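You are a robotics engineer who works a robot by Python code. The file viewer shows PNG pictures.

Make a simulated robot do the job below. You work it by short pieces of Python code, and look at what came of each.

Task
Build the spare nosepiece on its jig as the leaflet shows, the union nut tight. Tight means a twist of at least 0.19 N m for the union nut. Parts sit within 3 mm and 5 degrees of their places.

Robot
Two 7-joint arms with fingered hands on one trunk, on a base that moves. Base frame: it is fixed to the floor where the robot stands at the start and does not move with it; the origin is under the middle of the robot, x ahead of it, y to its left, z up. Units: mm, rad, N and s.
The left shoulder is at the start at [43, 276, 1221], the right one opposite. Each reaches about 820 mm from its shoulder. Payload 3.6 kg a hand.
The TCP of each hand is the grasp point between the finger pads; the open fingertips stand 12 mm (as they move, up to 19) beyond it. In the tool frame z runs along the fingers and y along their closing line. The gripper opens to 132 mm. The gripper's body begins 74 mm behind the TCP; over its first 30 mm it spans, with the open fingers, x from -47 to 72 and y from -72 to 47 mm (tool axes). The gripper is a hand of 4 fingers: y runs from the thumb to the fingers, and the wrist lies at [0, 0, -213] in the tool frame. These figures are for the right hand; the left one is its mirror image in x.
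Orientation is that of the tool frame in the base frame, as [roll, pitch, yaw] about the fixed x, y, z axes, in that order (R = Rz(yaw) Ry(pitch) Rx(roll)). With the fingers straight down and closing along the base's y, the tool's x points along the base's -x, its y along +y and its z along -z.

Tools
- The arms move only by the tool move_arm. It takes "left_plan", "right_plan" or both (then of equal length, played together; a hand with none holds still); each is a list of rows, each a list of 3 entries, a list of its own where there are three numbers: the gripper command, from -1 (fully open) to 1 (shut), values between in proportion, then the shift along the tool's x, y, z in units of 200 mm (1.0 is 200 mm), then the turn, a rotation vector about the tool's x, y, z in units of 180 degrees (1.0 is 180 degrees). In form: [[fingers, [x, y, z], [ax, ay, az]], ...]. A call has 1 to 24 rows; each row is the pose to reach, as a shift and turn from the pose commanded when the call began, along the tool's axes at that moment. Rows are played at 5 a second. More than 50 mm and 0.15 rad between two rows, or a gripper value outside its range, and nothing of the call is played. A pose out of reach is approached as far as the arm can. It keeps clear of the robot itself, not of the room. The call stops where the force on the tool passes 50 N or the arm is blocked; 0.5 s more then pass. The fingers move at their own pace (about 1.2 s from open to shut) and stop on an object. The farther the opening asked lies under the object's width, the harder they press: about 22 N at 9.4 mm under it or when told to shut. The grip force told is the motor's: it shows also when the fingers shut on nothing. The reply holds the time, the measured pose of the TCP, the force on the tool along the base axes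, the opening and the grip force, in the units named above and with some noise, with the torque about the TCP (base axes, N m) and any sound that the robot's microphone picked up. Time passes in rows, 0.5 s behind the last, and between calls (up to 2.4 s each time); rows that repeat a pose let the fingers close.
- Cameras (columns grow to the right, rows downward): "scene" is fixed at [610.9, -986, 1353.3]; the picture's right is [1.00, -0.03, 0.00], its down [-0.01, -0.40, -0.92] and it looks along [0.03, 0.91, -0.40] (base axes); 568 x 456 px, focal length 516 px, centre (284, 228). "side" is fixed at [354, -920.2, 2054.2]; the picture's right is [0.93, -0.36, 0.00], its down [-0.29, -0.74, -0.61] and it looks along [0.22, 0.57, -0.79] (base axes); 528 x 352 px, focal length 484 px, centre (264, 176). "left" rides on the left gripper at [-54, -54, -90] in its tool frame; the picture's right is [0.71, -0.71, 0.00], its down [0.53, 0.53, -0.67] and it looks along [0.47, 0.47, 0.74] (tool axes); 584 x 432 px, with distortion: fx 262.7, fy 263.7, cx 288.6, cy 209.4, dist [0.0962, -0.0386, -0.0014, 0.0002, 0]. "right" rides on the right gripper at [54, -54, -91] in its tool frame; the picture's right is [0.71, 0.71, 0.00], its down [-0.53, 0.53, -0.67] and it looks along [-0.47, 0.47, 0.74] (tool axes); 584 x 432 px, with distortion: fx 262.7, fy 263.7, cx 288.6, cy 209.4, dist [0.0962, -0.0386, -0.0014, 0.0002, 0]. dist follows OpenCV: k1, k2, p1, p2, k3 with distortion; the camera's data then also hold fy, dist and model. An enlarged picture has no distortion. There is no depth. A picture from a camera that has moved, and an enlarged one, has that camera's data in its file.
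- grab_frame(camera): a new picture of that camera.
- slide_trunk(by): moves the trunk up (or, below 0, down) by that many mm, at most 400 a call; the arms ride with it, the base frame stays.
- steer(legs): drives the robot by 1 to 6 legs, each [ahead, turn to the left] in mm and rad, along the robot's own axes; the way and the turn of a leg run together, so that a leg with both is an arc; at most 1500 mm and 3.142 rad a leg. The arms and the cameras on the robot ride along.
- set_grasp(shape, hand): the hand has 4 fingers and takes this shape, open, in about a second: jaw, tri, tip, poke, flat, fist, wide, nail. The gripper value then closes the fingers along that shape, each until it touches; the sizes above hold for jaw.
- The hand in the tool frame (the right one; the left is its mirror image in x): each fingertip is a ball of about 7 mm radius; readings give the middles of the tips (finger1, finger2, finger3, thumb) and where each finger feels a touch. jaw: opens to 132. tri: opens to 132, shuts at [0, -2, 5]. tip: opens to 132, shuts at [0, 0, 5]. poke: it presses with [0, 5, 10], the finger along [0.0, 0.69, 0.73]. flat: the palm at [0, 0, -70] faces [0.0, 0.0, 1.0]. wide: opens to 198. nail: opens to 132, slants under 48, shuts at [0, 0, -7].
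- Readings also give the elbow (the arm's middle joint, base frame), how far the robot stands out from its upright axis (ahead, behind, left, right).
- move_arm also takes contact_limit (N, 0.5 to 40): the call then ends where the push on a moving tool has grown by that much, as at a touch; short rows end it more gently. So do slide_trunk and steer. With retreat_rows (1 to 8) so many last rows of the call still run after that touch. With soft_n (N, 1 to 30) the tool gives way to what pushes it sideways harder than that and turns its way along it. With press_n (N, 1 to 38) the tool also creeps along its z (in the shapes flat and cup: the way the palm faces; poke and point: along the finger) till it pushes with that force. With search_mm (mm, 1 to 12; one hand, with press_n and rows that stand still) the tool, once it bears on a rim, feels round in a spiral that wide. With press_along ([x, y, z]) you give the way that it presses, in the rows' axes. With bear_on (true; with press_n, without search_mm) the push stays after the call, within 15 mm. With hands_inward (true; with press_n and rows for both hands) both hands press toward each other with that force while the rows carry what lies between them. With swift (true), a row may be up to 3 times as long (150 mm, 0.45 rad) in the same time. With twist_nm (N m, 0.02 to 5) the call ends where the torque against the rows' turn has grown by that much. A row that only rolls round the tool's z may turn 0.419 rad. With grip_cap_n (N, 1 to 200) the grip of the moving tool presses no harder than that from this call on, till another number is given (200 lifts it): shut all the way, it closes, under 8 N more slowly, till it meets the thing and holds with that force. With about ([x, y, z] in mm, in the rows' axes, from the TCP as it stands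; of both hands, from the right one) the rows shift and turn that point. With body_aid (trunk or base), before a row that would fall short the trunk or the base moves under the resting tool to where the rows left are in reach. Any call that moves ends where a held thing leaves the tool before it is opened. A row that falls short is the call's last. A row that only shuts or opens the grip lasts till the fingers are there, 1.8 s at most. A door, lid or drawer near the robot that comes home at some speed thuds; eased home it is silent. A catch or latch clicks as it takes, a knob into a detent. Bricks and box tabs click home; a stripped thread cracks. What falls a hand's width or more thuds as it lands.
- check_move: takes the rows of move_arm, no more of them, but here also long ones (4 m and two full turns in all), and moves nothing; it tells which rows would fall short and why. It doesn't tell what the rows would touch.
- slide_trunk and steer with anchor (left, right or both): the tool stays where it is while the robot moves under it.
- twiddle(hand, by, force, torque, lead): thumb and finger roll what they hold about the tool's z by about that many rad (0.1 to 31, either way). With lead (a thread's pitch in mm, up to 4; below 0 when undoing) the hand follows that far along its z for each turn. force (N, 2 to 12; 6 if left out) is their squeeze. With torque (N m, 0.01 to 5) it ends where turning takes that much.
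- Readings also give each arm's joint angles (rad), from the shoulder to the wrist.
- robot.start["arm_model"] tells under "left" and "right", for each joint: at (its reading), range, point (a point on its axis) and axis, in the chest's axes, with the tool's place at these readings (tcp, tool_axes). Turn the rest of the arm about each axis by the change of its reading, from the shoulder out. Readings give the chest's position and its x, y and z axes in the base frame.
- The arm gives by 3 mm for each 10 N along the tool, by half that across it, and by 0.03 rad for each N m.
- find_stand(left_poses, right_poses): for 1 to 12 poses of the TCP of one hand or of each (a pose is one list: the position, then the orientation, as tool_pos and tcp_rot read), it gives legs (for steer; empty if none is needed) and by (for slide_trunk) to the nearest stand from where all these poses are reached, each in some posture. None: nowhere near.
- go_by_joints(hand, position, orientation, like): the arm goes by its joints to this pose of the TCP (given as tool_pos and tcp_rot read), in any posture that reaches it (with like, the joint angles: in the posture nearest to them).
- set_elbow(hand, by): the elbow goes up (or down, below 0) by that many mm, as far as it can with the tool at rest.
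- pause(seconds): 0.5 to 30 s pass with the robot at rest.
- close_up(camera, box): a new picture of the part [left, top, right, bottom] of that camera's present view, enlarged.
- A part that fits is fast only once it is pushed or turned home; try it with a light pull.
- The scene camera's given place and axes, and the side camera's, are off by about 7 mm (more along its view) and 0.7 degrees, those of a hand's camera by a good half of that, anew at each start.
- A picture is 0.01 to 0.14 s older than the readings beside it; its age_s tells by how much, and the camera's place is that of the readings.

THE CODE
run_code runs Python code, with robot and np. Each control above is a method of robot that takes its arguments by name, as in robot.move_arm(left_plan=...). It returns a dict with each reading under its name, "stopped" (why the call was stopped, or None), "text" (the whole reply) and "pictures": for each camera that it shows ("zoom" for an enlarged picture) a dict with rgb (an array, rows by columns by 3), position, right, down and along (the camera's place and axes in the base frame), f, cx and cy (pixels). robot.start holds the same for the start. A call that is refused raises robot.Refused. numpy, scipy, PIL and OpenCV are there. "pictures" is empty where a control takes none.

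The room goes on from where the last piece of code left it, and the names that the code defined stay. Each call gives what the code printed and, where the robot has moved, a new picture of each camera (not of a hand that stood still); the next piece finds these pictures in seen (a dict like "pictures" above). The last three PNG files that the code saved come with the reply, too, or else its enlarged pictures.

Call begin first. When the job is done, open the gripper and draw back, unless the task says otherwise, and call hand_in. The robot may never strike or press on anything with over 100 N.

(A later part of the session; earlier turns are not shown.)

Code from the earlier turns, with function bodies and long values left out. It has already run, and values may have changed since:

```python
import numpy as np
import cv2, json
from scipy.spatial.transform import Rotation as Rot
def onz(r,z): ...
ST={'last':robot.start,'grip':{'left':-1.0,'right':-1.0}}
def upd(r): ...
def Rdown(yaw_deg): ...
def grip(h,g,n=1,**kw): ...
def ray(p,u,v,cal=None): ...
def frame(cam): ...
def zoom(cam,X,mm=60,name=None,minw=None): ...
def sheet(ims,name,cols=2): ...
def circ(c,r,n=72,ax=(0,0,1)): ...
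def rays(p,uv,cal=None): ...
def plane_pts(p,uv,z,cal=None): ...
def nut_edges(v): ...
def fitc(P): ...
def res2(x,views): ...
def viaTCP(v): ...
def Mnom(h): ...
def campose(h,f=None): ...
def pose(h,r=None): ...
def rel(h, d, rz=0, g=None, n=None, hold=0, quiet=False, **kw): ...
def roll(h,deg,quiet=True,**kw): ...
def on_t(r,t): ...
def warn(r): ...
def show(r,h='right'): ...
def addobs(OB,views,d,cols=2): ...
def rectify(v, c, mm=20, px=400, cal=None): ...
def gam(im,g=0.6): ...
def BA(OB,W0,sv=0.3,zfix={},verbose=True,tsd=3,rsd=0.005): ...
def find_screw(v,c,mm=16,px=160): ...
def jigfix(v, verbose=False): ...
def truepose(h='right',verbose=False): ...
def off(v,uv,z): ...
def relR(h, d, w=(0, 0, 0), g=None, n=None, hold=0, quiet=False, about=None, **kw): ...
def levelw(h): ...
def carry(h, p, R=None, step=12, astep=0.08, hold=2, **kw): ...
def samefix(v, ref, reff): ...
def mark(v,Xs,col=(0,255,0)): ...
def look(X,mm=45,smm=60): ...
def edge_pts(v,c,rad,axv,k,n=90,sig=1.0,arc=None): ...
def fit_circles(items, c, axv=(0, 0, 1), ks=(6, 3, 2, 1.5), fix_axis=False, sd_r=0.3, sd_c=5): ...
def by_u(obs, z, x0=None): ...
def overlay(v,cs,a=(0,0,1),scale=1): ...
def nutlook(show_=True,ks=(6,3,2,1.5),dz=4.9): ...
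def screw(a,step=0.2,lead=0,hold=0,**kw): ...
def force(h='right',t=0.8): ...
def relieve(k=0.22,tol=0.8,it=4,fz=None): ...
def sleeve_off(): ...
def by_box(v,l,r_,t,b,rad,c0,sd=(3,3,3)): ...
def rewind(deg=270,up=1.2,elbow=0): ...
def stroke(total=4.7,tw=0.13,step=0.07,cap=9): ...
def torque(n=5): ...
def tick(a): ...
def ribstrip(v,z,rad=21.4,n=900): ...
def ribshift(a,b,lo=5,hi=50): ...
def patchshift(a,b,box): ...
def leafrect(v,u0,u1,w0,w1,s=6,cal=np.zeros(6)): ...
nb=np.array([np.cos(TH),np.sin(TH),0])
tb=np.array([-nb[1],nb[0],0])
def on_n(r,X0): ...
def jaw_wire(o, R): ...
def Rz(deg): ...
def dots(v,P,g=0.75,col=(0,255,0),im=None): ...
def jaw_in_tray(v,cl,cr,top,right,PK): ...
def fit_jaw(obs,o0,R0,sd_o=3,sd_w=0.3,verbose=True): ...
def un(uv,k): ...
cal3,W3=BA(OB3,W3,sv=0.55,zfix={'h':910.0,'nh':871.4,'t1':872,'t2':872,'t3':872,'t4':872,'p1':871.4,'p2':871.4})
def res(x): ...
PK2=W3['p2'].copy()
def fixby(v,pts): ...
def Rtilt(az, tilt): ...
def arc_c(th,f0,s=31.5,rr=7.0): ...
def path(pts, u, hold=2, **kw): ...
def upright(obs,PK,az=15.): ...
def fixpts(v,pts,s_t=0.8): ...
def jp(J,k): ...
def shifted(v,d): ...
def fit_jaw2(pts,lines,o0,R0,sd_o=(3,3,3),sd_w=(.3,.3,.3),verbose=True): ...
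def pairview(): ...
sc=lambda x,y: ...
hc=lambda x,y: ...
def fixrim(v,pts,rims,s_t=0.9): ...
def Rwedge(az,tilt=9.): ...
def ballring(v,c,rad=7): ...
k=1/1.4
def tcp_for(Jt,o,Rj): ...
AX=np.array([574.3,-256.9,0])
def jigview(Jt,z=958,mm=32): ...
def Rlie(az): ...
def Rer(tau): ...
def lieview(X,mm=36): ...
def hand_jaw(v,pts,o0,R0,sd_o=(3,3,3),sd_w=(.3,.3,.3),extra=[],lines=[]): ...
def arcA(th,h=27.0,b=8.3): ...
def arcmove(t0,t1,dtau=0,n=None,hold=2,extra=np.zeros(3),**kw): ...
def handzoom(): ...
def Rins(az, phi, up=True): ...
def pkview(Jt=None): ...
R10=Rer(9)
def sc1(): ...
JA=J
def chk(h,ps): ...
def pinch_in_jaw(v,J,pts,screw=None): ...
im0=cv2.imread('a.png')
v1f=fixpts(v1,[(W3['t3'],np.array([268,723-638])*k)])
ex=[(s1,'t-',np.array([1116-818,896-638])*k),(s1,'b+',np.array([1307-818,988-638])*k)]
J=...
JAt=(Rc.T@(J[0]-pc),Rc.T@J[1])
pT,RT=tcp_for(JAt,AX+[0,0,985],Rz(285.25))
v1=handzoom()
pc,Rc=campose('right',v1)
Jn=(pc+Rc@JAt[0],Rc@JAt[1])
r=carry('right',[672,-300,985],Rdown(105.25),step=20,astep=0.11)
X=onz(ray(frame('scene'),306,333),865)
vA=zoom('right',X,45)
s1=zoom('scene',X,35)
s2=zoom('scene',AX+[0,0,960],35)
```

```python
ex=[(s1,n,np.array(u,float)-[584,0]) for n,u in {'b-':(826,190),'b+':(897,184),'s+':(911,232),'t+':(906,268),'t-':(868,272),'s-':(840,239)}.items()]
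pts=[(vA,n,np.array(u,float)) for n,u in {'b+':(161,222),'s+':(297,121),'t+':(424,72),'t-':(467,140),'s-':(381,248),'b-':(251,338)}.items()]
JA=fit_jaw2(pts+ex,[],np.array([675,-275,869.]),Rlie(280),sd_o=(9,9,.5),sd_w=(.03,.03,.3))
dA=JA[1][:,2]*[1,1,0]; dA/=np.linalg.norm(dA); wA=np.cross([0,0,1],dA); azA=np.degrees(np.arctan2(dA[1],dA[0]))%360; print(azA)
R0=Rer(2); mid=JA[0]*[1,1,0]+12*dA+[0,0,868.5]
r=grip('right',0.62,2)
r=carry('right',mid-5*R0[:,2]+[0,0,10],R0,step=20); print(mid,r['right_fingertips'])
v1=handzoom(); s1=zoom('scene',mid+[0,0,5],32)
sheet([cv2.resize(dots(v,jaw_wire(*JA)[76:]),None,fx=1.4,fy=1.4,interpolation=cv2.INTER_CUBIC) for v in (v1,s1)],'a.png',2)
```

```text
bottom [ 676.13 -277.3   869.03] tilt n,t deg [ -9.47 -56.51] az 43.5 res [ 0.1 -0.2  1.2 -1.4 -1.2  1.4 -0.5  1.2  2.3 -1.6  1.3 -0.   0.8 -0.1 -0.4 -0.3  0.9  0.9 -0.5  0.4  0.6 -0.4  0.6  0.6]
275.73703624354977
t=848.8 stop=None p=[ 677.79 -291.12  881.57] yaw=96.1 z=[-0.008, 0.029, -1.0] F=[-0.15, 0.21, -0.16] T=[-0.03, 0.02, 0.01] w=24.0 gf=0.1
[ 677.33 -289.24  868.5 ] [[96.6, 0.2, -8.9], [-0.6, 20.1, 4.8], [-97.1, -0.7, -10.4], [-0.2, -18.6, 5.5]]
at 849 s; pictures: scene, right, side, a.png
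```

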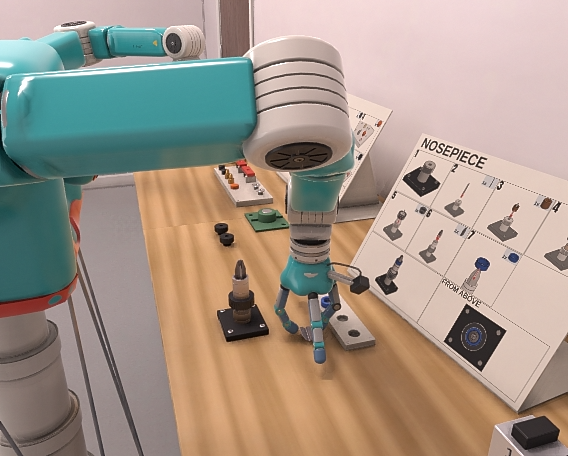

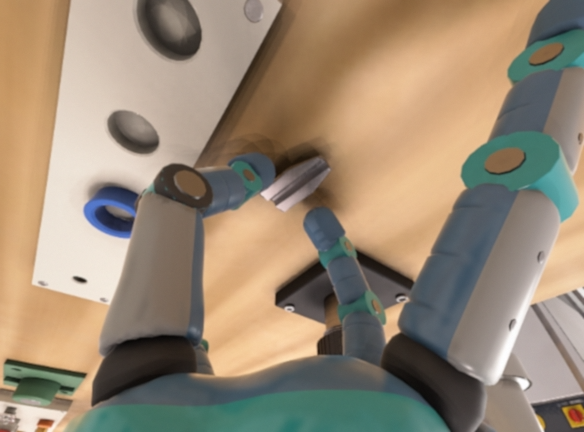

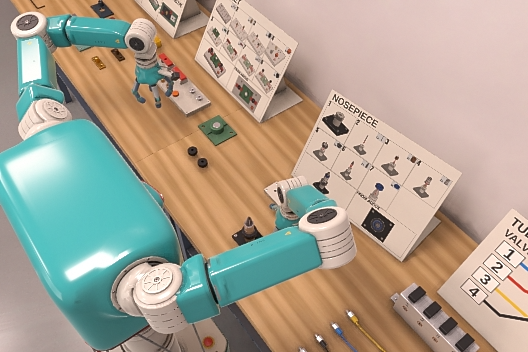

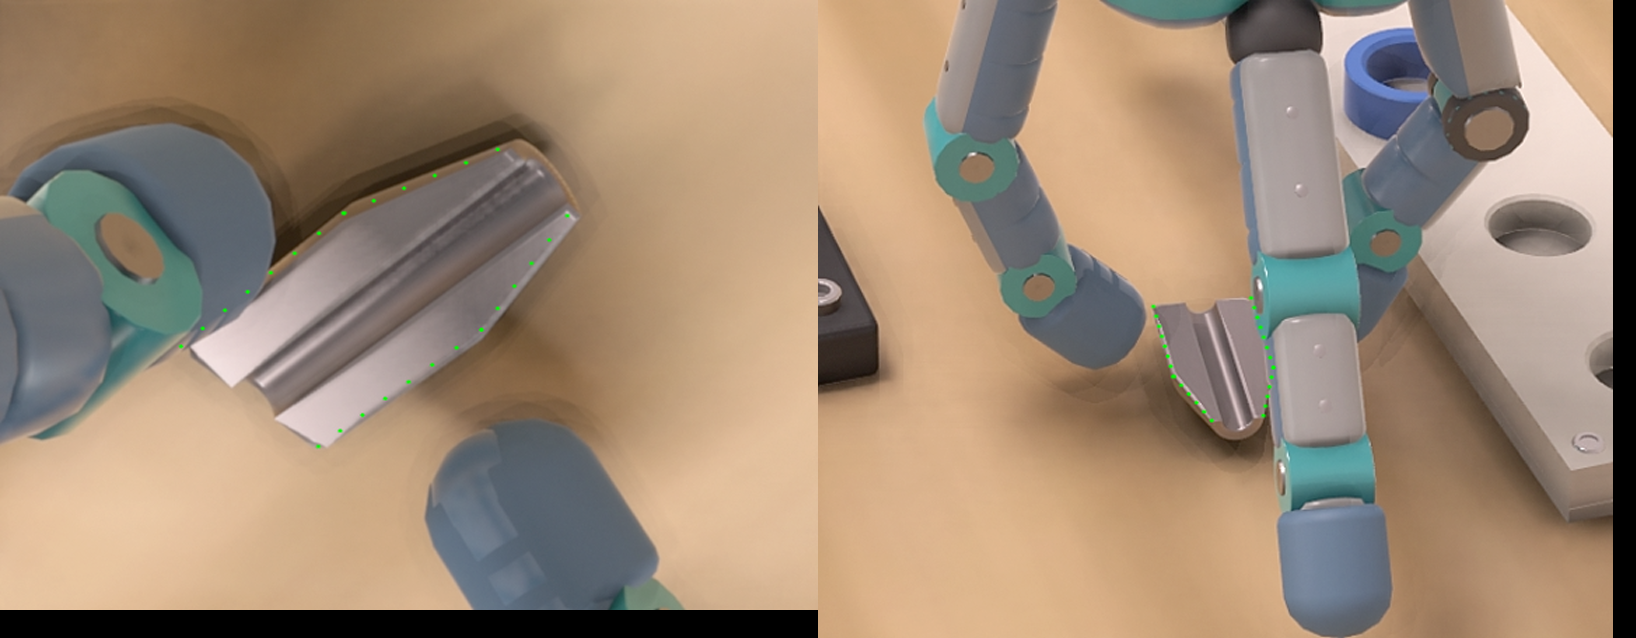

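```python
c,vf=pinch_in_jaw(v1,JA,{'b+':(190,348),'t+':(506,146),'t-':(579,217),'s-':(488,338),'b-':(328,447)})
d=mid-c; print(d)
r=relR('right',d*[1,1,0],n=1,hold=1)
r=relR('right',[0,0,d[2]+2.0],n=3,hold=3,contact_limit=2); print(r.get('right_touch'))
for i in range(6):
    r=relR('right',[0,0,-0.8],n=1,hold=4); print(r.get('right_touch'))
    if r['right_mean force'][2]>1.0: break
v1=handzoom(); s1=zoom('scene',mid+[0,0,5],32)
sheet([cv2.resize(dots(v,jaw_wire(*JA)[76:]),None,fx=1.4,fy=1.4,interpolation=cv2.INTER_CUBIC) for v in (v1,s1)],'a.png',2)
```

```text
shift [ 0.26  0.76 -0.53] res [-0.94  0.04  1.28  3.19 -1.08 -0.07  1.79 -4.62 -1.33  1.18]
pinch centre [ 678.  -290.2  876. ] in jaw (back,side,h) [-7.1   0.7  12.97] closing [-0.02 -1.    0.01]
[-0.72  0.97 -7.52]
t=849.3 stop=None p=[ 678.51 -290.15  882.11] yaw=96.0 z=[-0.006, 0.03, -1.0] F=[-0.2, 0.2, 0.4] T=[0.03, -0.02, 0.03] w=24.0 gf=0.1
t=850.7 stop=None p=[ 676.81 -287.88  877.99] yaw=96.1 z=[-0.008, 0.031, -0.999] F=[0.01, 0.06, 0.0] T=[0.01, -0.01, 0.0] w=24.0 gf=0.1
None
t=851.8 stop=None p=[ 677.69 -288.78  876.03] yaw=95.9 z=[-0.007, 0.03, -1.0] F=[0.03, -0.09, -0.01] T=[0.03, -0.01, -0.01] w=24.0 gf=0.0
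None
t=852.9 stop=None p=[ 677.84 -289.13  876.23] yaw=96.1 z=[-0.006, 0.032, -0.999] F=[-0.01, 0.02, 0.24] T=[0.0, -0.04, 0.0] w=24.0 gf=0.0
None
t=854.0 stop=None p=[ 677.21 -289.44  874.94] yaw=96.0 z=[-0.008, 0.03, -1.0] F=[-0.08, -0.01, -0.12] T=[-0.01, -0.02, -0.02] w=24.0 gf=0.0
None
t=855.1 stop=None p=[ 678.26 -288.13  873.18] yaw=96.1 z=[-0.007, 0.032, -0.999] F=[0.16, -0.11, 0.19] T=[-0.01, 0.02, 0.01] w=24.0 gf=0.1
None
t=856.3 stop=None p=[ 677.26 -289.01  873.31] yaw=96.1 z=[-0.006, 0.03, -1.0] F=[0.06, 0.02, 1.34] T=[0.02, 0.01, -0.02] w=27.1 gf=0.1
[None, [4.0, 17.8, 13.1], None, None]
at 856 s; pictures: scene, right, side, a.png
```

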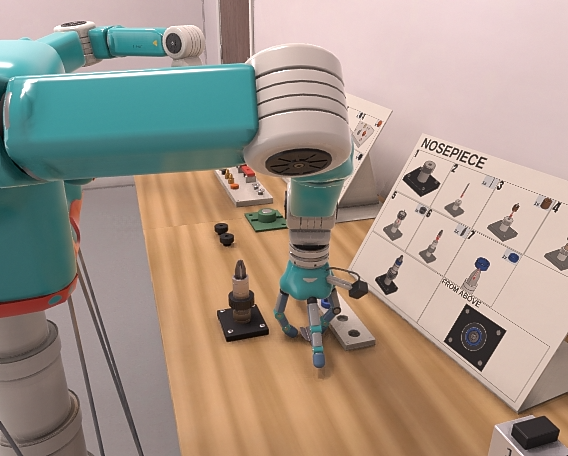

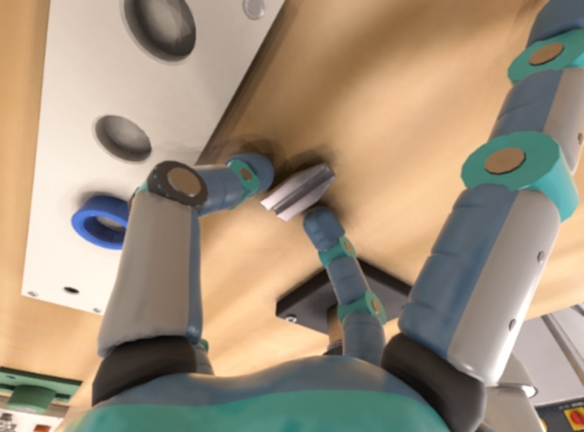

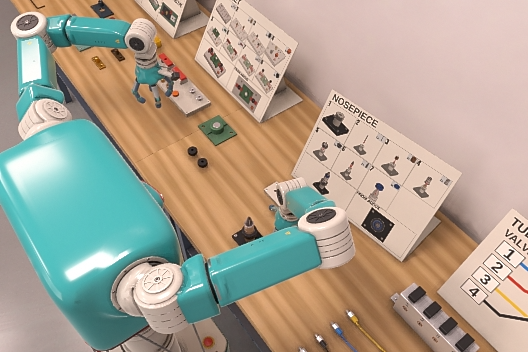

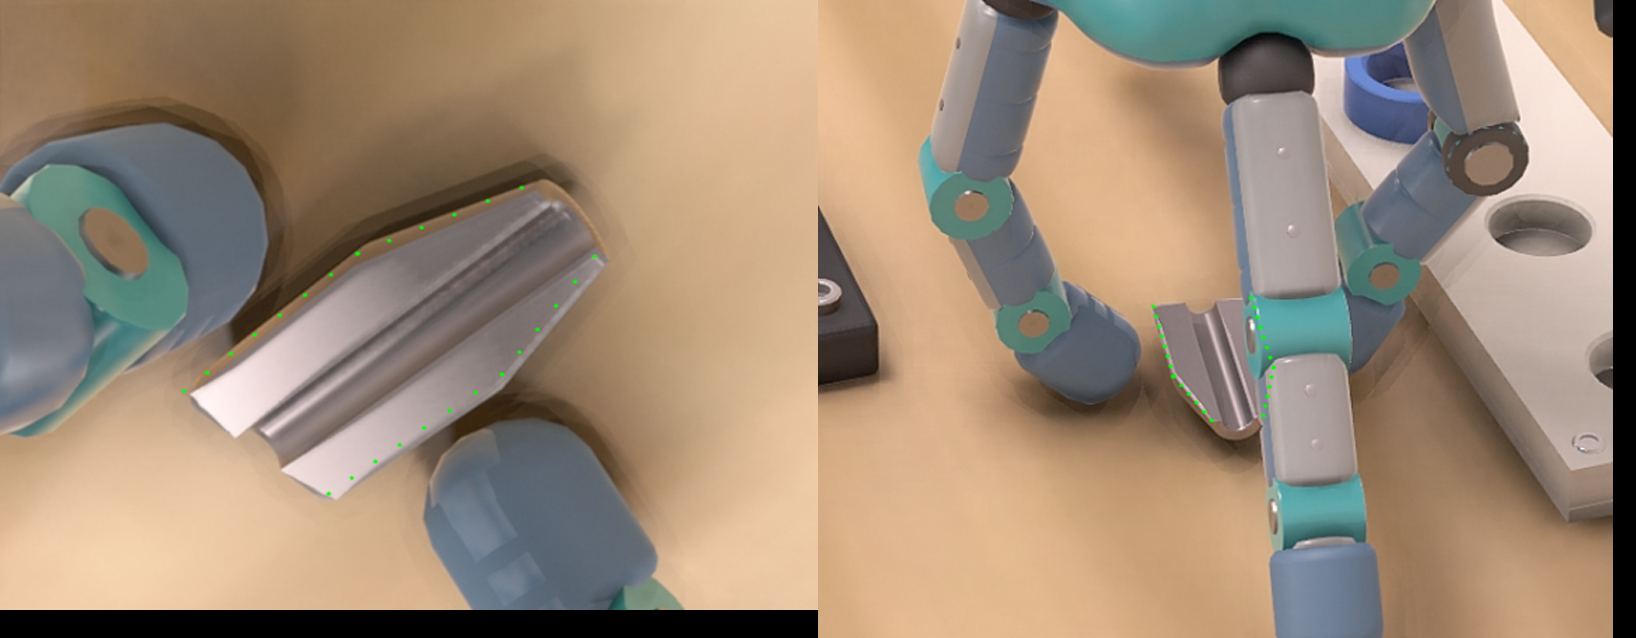

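```python
r=grip('right',0.88,8,grip_cap_n=4); show(r,'right'); print(r.get('right_touch'),r['right_fingertips'])
va=handzoom()
r=relR('right',[0,0,4],n=4,hold=4); print(r.get('right_touch'),r['right_fingertips'])
v1=handzoom(); s1=zoom('scene',mid+[0,0,5],32)
sheet([cv2.resize(gam(v['rgb'],.8),None,fx=1.4,fy=1.4,interpolation=cv2.INTER_CUBIC) for v in (va,v1,s1)],'a.png',2)
```

```text
t=858.5 stop=None p=[ 677.8  -287.6   872.84] yaw=96.1 z=[-0.008, 0.032, -0.999] F=[0.06, -0.13, 1.03] T=[-0.03, 0.02, -0.03] w=13.5 gf=4.3
[None, [0.4, 10.4, 6.4], None, [0.3, -8.4, 4.9]] [[83.2, -0.3, 0.6], [0.7, 15.2, 5.4], [-85.5, 0.2, -1.6], [-0.3, -11.9, 4.4]]
t=860.2 stop=None p=[ 678.92 -288.7   876.61] yaw=96.0 z=[-0.007, 0.03, -1.0] F=[0.02, 0.14, -0.15] T=[0.0, -0.01, 0.04] w=13.8 gf=4.0
[None, [-0.1, 9.4, 5.5], None, [-0.4, -7.0, 4.5]] [[83.2, -0.3, 0.6], [0.7, 15.2, 5.4], [-83.1, 0.2, 0.7], [-0.3, -11.9, 4.4]]
at 860 s; pictures: scene, right, side, a.png
```

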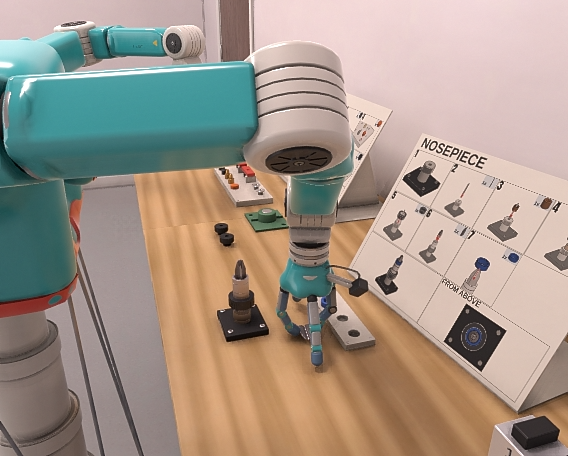

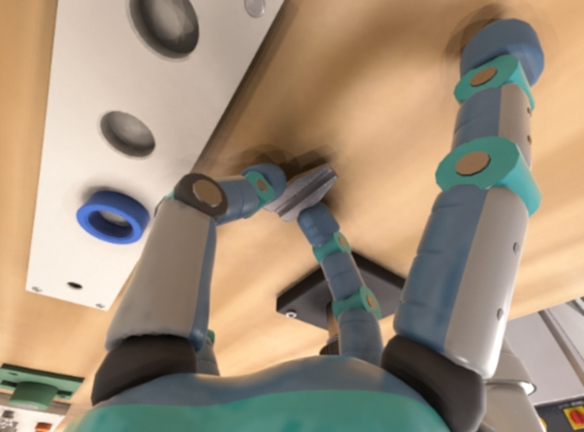

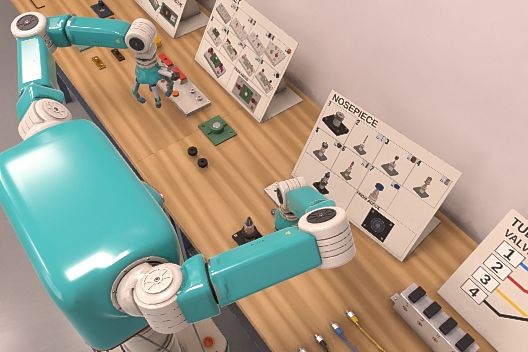

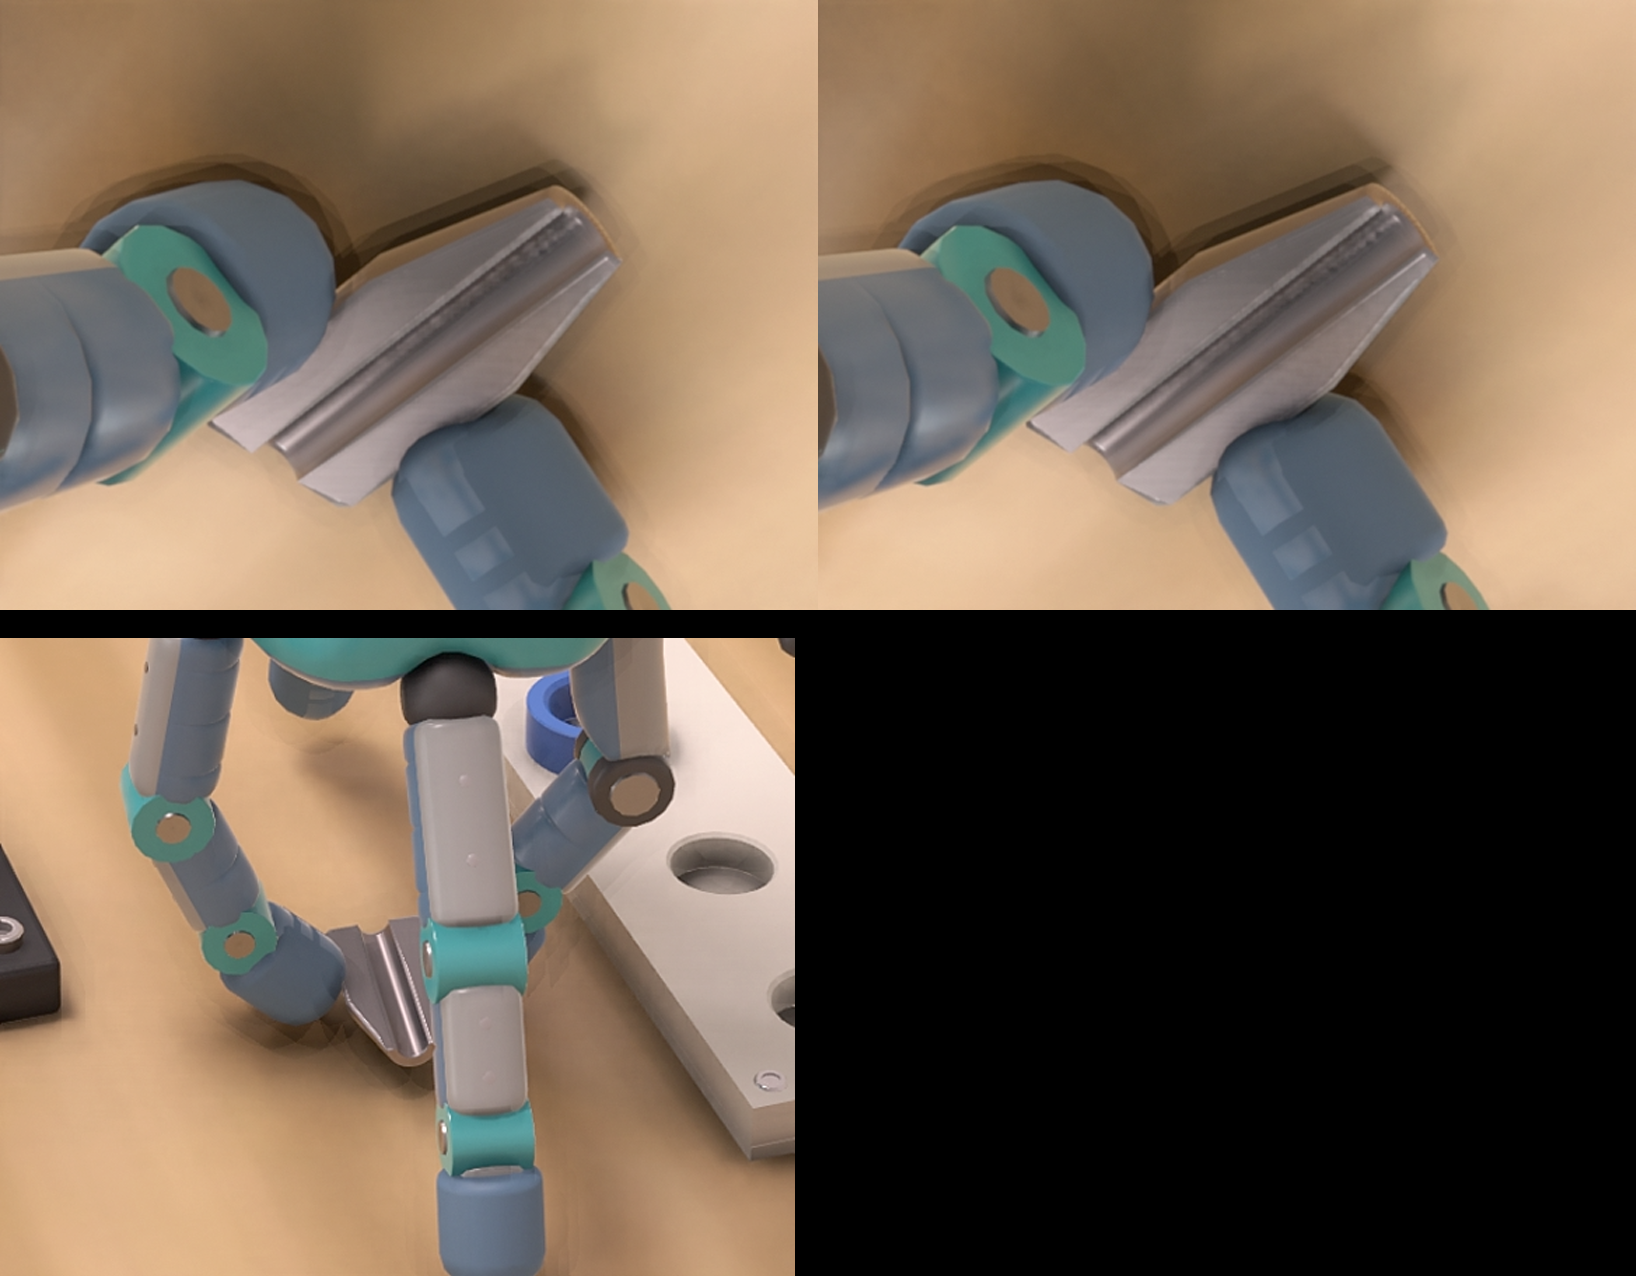

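```python
r=relR('right',[0,0,20],n=6,hold=1); print(r.get('right_touch'))
p,R=pose('right')
r=carry('right',[712,-312,898],Rz(-35)@R,step=7,astep=0.08); print(r.get('right_touch'))
dA=-nb.copy(); wA=np.cross([0,0,1],dA); azA=195.25
if not r['stopped']:
    r=carry('right',[738,-306,898],Rer(2),step=7,astep=0.08); print(r.get('right_touch'))
if not r['stopped']:
    r=carry('right',[744,-305,896],Rer(-10),step=7,astep=0.05); print(r.get('right_touch'),r['right_fingertips'])
v1,s1,_=pkview()
```

```text
t=862.1 stop=None p=[ 677.72 -287.75  896.99] yaw=96.0 z=[-0.008, 0.031, -0.999] F=[0.0, -0.1, 0.1] T=[0.0, 0.02, -0.03] w=12.0 gf=3.7
[None, [0.3, 9.9, 4.9], None, [-0.1, -7.7, 4.5]]
t=865.1 stop=None p=[ 711.36 -314.16  898.06] yaw=60.8 z=[0.019, 0.03, -0.999] F=[-0.27, 0.29, -0.4] T=[-0.03, 0.0, 0.02] w=13.4 gf=3.9
[None, [0.1, 10.0, 4.9], None, [0.6, -8.5, 4.0]]
t=868.8 stop=None p=[ 738.56 -305.52  899.22] yaw=15.5 z=[0.03, 0.014, -0.999] F=[-0.6, -0.72, 0.05] T=[-0.01, -0.02, -0.03] w=12.0 gf=4.0
[None, [0.2, 9.7, 6.1], None, [0.3, -6.7, 5.1]]
t=870.7 stop=None p=[ 742.42 -304.5   894.16] yaw=15.0 z=[-0.167, -0.045, -0.985] F=[-0.23, 0.49, -0.06] T=[-0.01, 0.01, 0.03] w=12.0 gf=4.0
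[None, [0.2, 10.2, 5.8], None, [-0.6, -8.0, 4.5]] [[83.2, -0.3, 0.6], [-0.6, 15.3, 5.5], [-83.1, 0.2, 0.7], [0.5, -11.7, 6.3]]
at 871 s; pictures: scene, right, side, a.png
```

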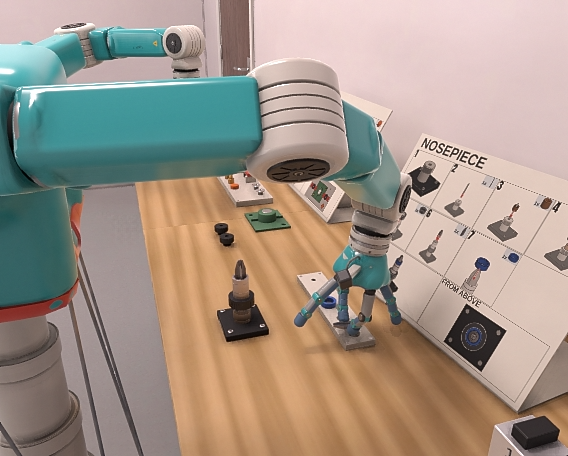

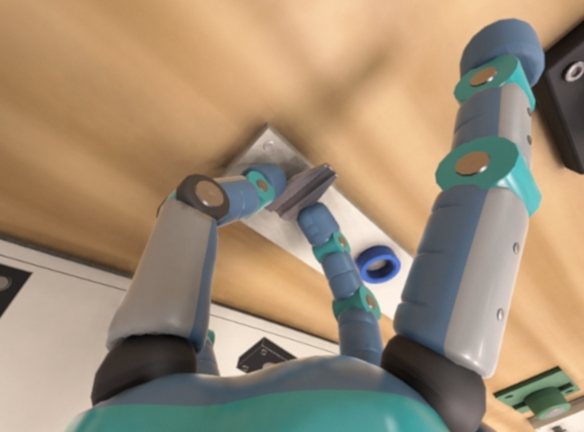

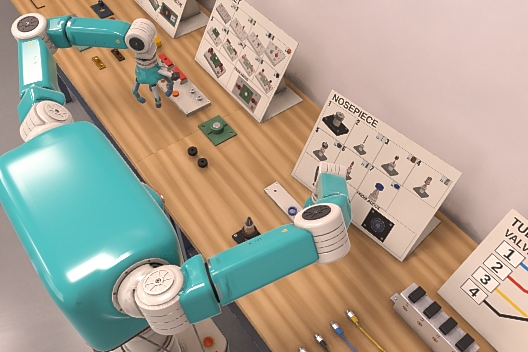

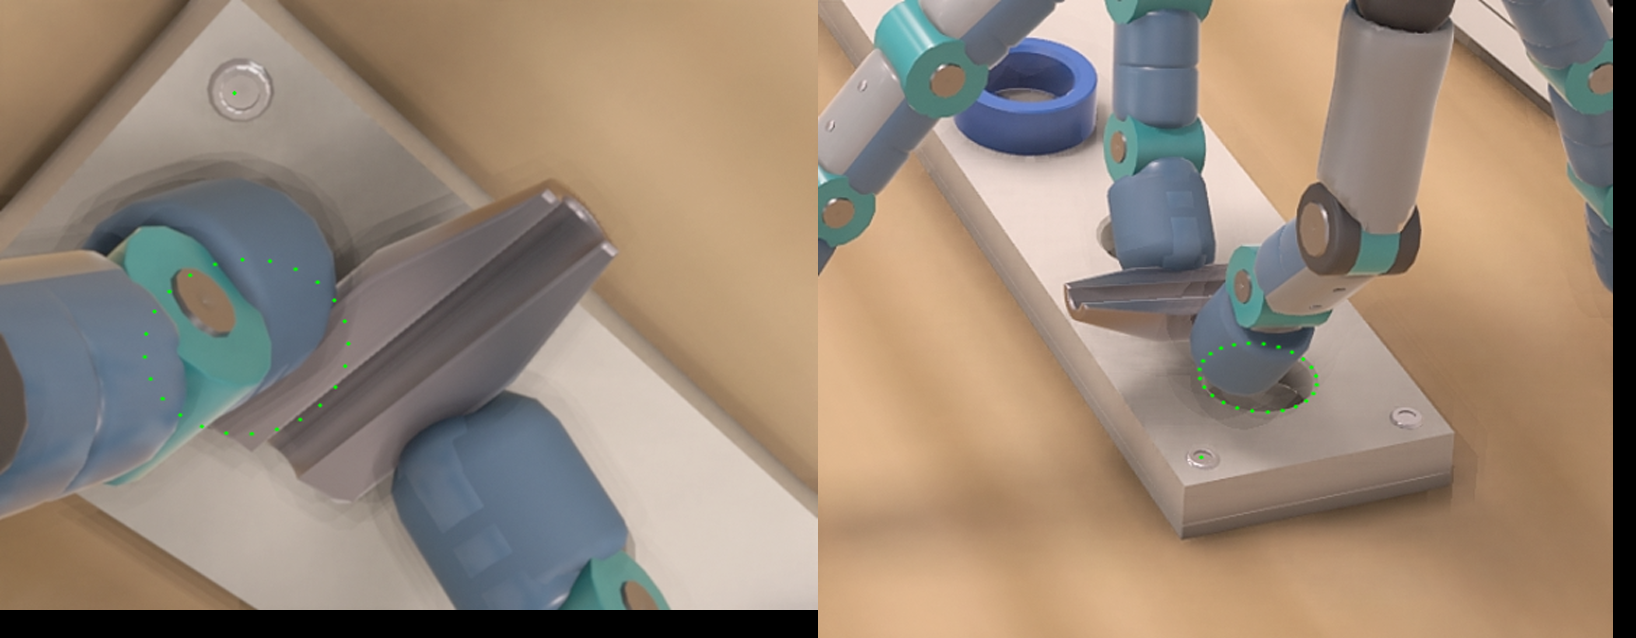

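```python
v1f=fixpts(v1,[(W3['t3'],np.array([241,89])*k)])
ex=[(s1,'t-',np.array([1065-818,284])*k),(s1,'t+',np.array([1079-818,309])*k)]
pc,Rc=campose('right',v1f)
J=hand_jaw(v1f,{'t+':(543,193),'t-':(618,250),'s-':(519,382),'b-':(353,501),'b+':(208,428)},pc+12*nb+[0,0,-6],Rot.from_rotvec(-wA*np.radians(8)).as_matrix()@Rlie(195.25),sd_o=(3,3,2),sd_w=(.15,.15,.1),extra=ex,lines=[(s1,'b-','s-',np.array([1215-818,266])*k)])
low=J[0]+[0,0,-8.9]-1.2*nb; print('foot lower edge n,t,z',(low-PK2)@nb,(low-PK2)@tb,low[2],'az',np.degrees(np.arctan2(J[1][1,2],J[1][0,2]))%360,'roll',np.degrees(J[1][2,1]))
JAt=(Rc.T@(J[0]-pc),Rc.T@J[1])
sheet([cv2.resize(dots(v,jaw_wire(*J)[38:]),None,fx=1.4,fy=1.4) for v in (v1f,s1)],'a.png',2)
```

```text
shift [ 0.64 -0.03  0.09] res [-0.11  0.06]
foot [ 752.2 -299.8  889.1] incl 7.4 | pinch centre in jaw (back,side,h) [ 1.5  1.9 10.8] closing line in jaw [-0.16 -0.99 -0.01]
foot lower edge n,t,z -1.01251146874246 2.4860180651394175 880.1750841095802 az 195.3770174990042 roll 8.902650843241323
at 871 s; pictures: a.png
```

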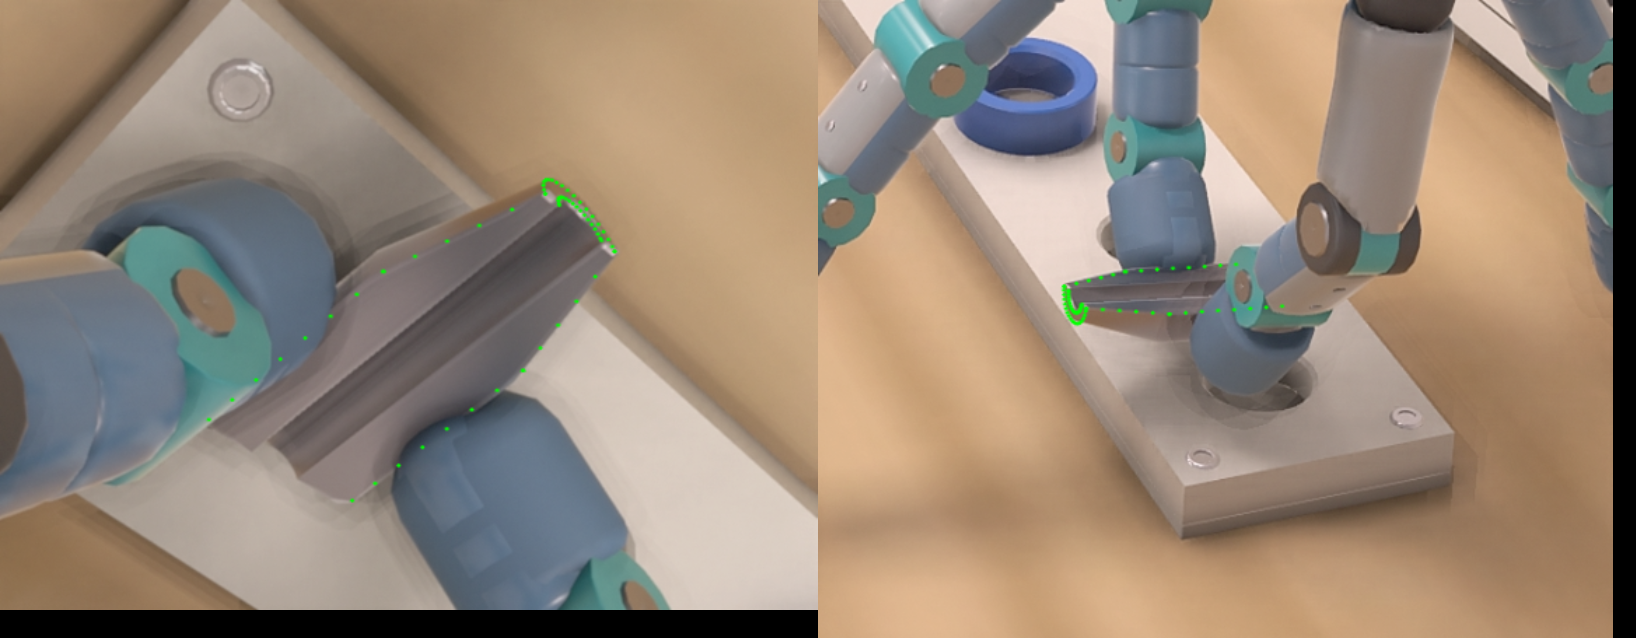

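```python
r=relR('right',5.6*nb-2.2*tb,n=3,hold=1)
r=relR('right',[0,0,-8.3],n=5,hold=3,contact_limit=2); print(r.get('right_touch'))
v1,s1,Jn=pkview(JAt); im0=cv2.imread('a.png')
low=Jn[0]+[0,0,-8.9]-1.2*nb; print('foot lower edge n,t,z',(low-PK2)@nb,(low-PK2)@tb,low[2])
```

```text
t=871.7 stop=None p=[ 749.64 -305.85  895.83] yaw=15.0 z=[-0.167, -0.045, -0.985] F=[0.6, 0.1, -0.6] T=[0.01, -0.01, -0.02] w=12.0 gf=3.7
t=873.6 stop=None p=[ 748.37 -305.64  886.09] yaw=15.0 z=[-0.167, -0.044, -0.985] F=[-0.05, 0.22, -0.74] T=[-0.05, 0.0, 0.02] w=12.0 gf=4.6
[None, [0.0, 9.4, 5.4], None, [-0.8, -8.1, 4.9]]
foot lower edge n,t,z 3.805280904404024 0.0317629980188895 872.0052197713685
at 874 s; pictures: scene, right, side, a.png
```

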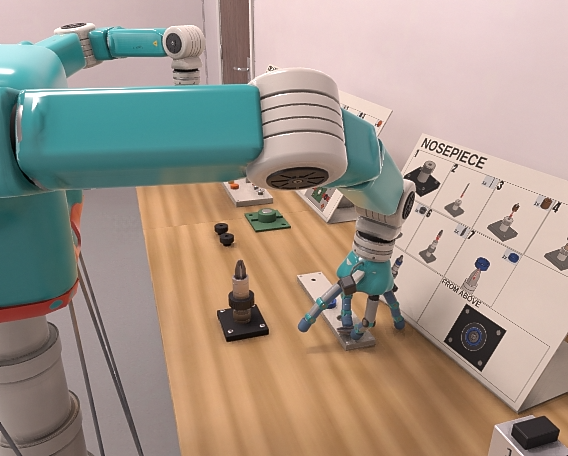

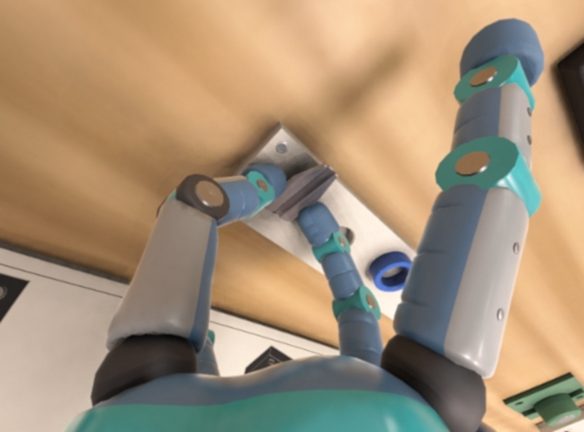

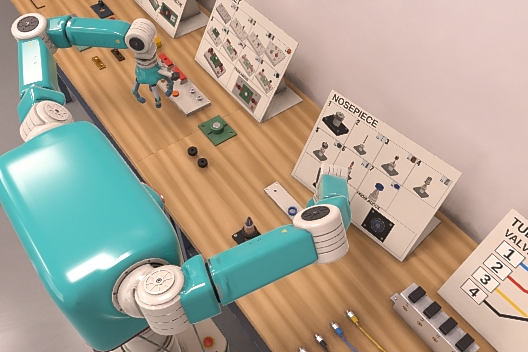

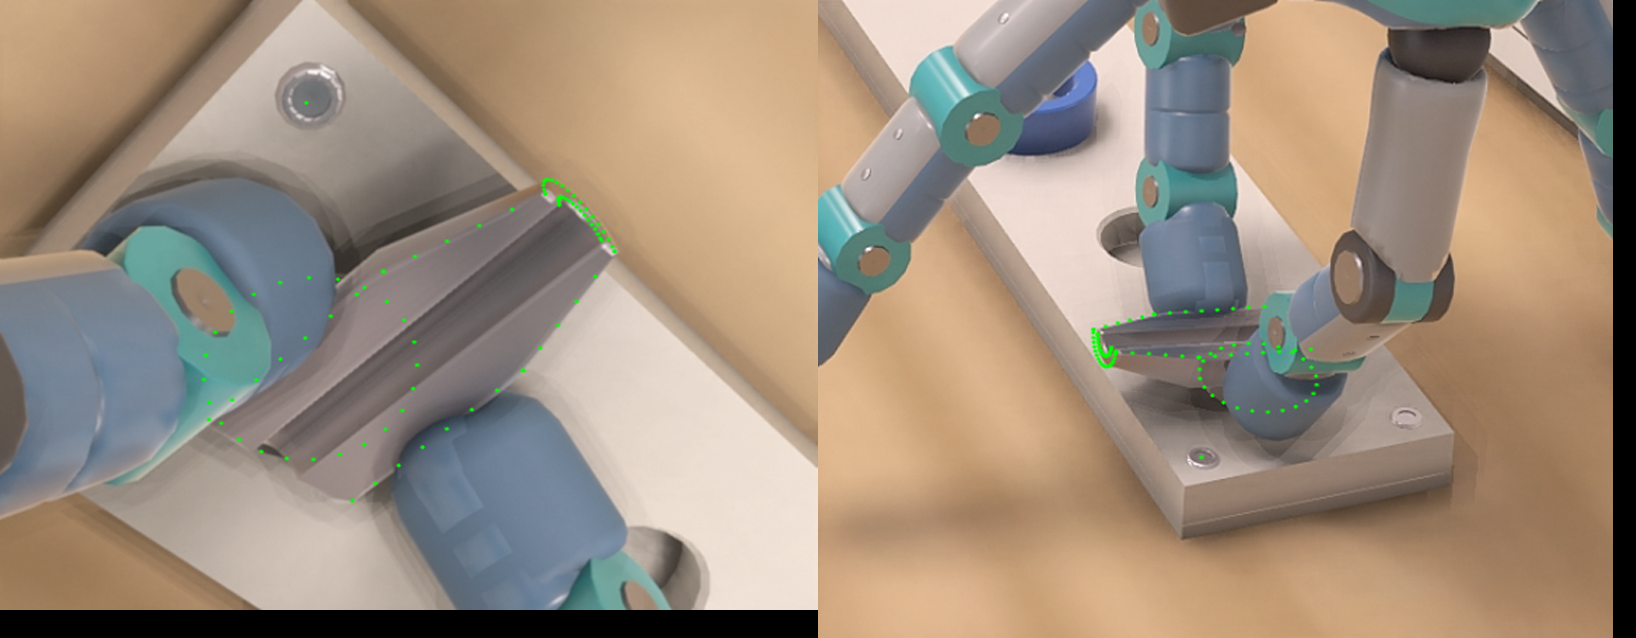

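```python
r=relR('right',[0,0,-1.2],n=2,hold=3,contact_limit=1.5); print(r.get('right_touch'))
gs=list(np.linspace(0.84,0.66,12))+[0.62,0.62]
r=upd(robot.move_arm(right_plan=[[float(g),[0,0,0.0001*(i%2)],[0,0,0]] for i,g in enumerate(gs)])); ST['grip']['right']=0.62; show(r,'right')
r=relR('right',[0,0,18],n=4,hold=1)
r=carry('right',[762,-299,912],Rer(9),step=15)
vA=zoom('right',PK2+[-6,0,10],40); s1=zoom('scene',PK2+[-8,0,12],32)
sheet([cv2.resize(dots(v,np.vstack([circ(PK2*[1,1,0]+[0,0,871.4],10.2,24),[W3['t3']],[W3['t4']]])),None,fx=1.4,fy=1.4,interpolation=cv2.INTER_CUBIC) for v in (vA,s1)],'a.png',2)
```

```text
t=874.8 stop=None p=[ 749.64 -306.12  884.67] yaw=15.0 z=[-0.168, -0.046, -0.985] F=[-0.01, -0.36, -0.26] T=[0.02, 0.02, -0.02] w=12.0 gf=3.7
[None, [0.1, 10.1, 6.2], None, [0.3, -7.9, 4.4]]
t=877.8 stop=None p=[ 749.62 -306.01  884.77] yaw=15.0 z=[-0.168, -0.046, -0.985] F=[0.04, -0.14, 0.14] T=[0.01, -0.03, 0.01] w=24.2 gf=0.0
t=879.1 stop=None p=[ 749.16 -305.16  904.73] yaw=15.0 z=[-0.166, -0.046, -0.985] F=[-0.2, -0.4, -0.5] T=[-0.01, 0.0, 0.0] w=24.3 gf=0.0
t=880.9 stop=None p=[ 761.84 -298.06  910.12] yaw=15.4 z=[0.145, 0.041, -0.989] F=[0.1, -0.09, 0.23] T=[-0.02, 0.02, -0.02] w=24.3 gf=0.0
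at 881 s; pictures: scene, right, side, a.png
```

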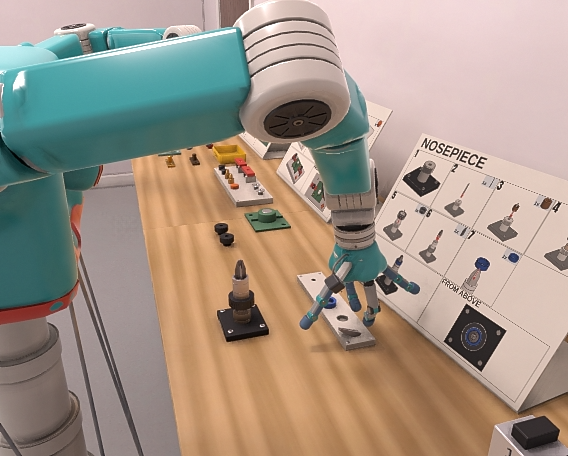

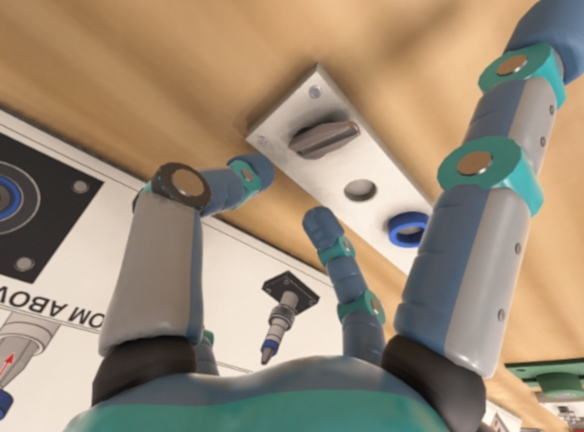

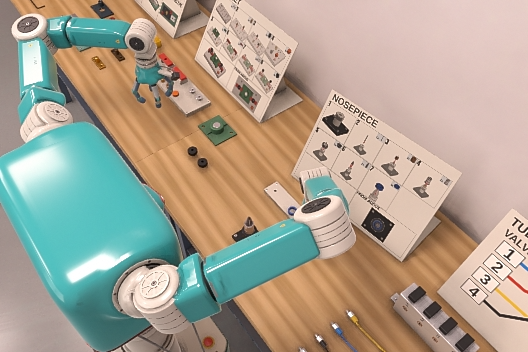

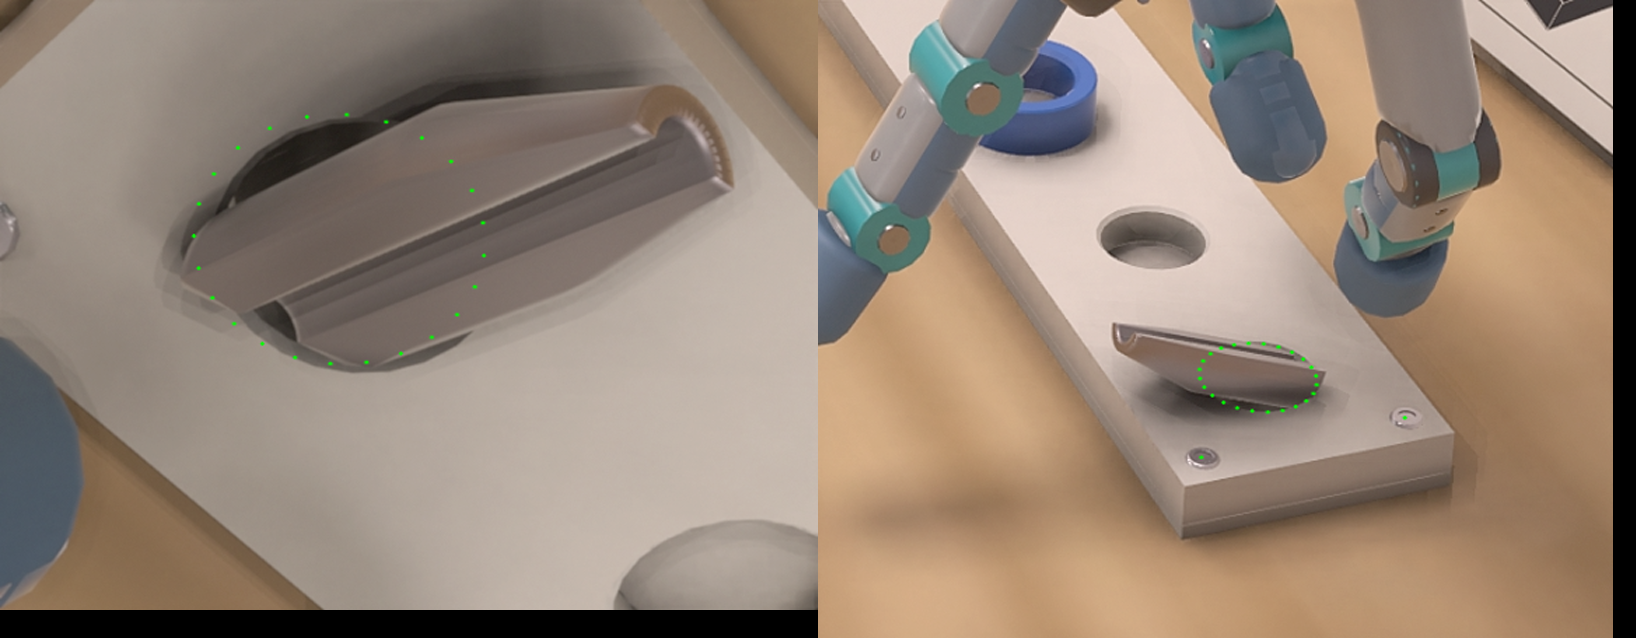

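```python
r=grip('right',0.97,5,grip_cap_n=2)
c=PK2*[1,1,0]+19*nb+[0,0,880.3]
r=carry('right',c-5*R10[:,2]+[0,0,6],R10,step=12)
r=relR('right',[0,0,-5],n=3,hold=3,contact_limit=2)
for i in range(4):
    r=relR('right',[0,0,-0.8],n=1,hold=4)
    if r['right_mean force'][2]>0.7: break
r=relR('right',[0,0,0.5],n=1,hold=1)
ims=[sc1()]
r=relR('right',-4*nb,n=3,hold=2,contact_limit=3); ims.append(sc1())
for i in range(2):
    r=relR('right',-1.5*nb,n=2,hold=2,contact_limit=3); ims.append(sc1())
sheet(ims,'a.png',2)
```

```text
t=884.0 stop=None p=[ 771.63 -299.76  891.23] yaw=15.4 z=[0.154, 0.04, -0.987] F=[0.18, 0.08, 0.42] T=[-0.03, -0.01, -0.01] w=0.0 gf=1.9
t=885.5 stop=None p=[ 771.26 -298.32  886.14] yaw=15.4 z=[0.155, 0.043, -0.987] F=[-0.28, 0.29, -0.09] T=[-0.01, 0.0, -0.03] w=0.0 gf=1.9
t=886.6 stop=None p=[ 771.27 -298.32  886.15] yaw=15.4 z=[0.155, 0.043, -0.987] F=[0.02, 0.11, 0.16] T=[-0.01, 0.01, -0.02] w=0.0 gf=2.1
t=887.7 stop=None p=[ 772.03 -299.16  884.45] yaw=15.4 z=[0.153, 0.04, -0.987] F=[0.17, -0.23, 0.05] T=[0.0, 0.0, 0.02] w=0.0 gf=2.2
t=888.8 stop=None p=[ 772.   -298.87  884.19] yaw=15.4 z=[0.154, 0.04, -0.987] F=[0.17, -0.37, 1.54] T=[0.0, -0.01, 0.02] w=0.0 gf=1.9
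t=889.4 stop=None p=[ 771.5  -298.69  884.31] yaw=15.4 z=[0.153, 0.04, -0.987] F=[1.0, 0.1, 0.9] T=[0.0, 0.01, 0.0] w=0.0 gf=2.4
t=890.5 stop=None p=[ 766.88 -300.09  884.87] yaw=15.3 z=[0.155, 0.042, -0.987] F=[0.67, -0.07, 0.34] T=[-0.04, -0.06, 0.02] w=0.0 gf=1.8
t=891.5 stop=None p=[ 766.15 -300.72  885.73] yaw=15.4 z=[0.156, 0.041, -0.987] F=[0.24, 0.05, 0.08] T=[0.01, 0.0, 0.01] w=0.0 gf=1.9
t=892.5 stop=None p=[ 764.45 -301.16  884.66] yaw=15.4 z=[0.153, 0.041, -0.987] F=[0.69, 0.18, 1.7] T=[0.0, 0.04, -0.01] w=0.0 gf=1.7
at 893 s; pictures: scene, right, side, a.png
```

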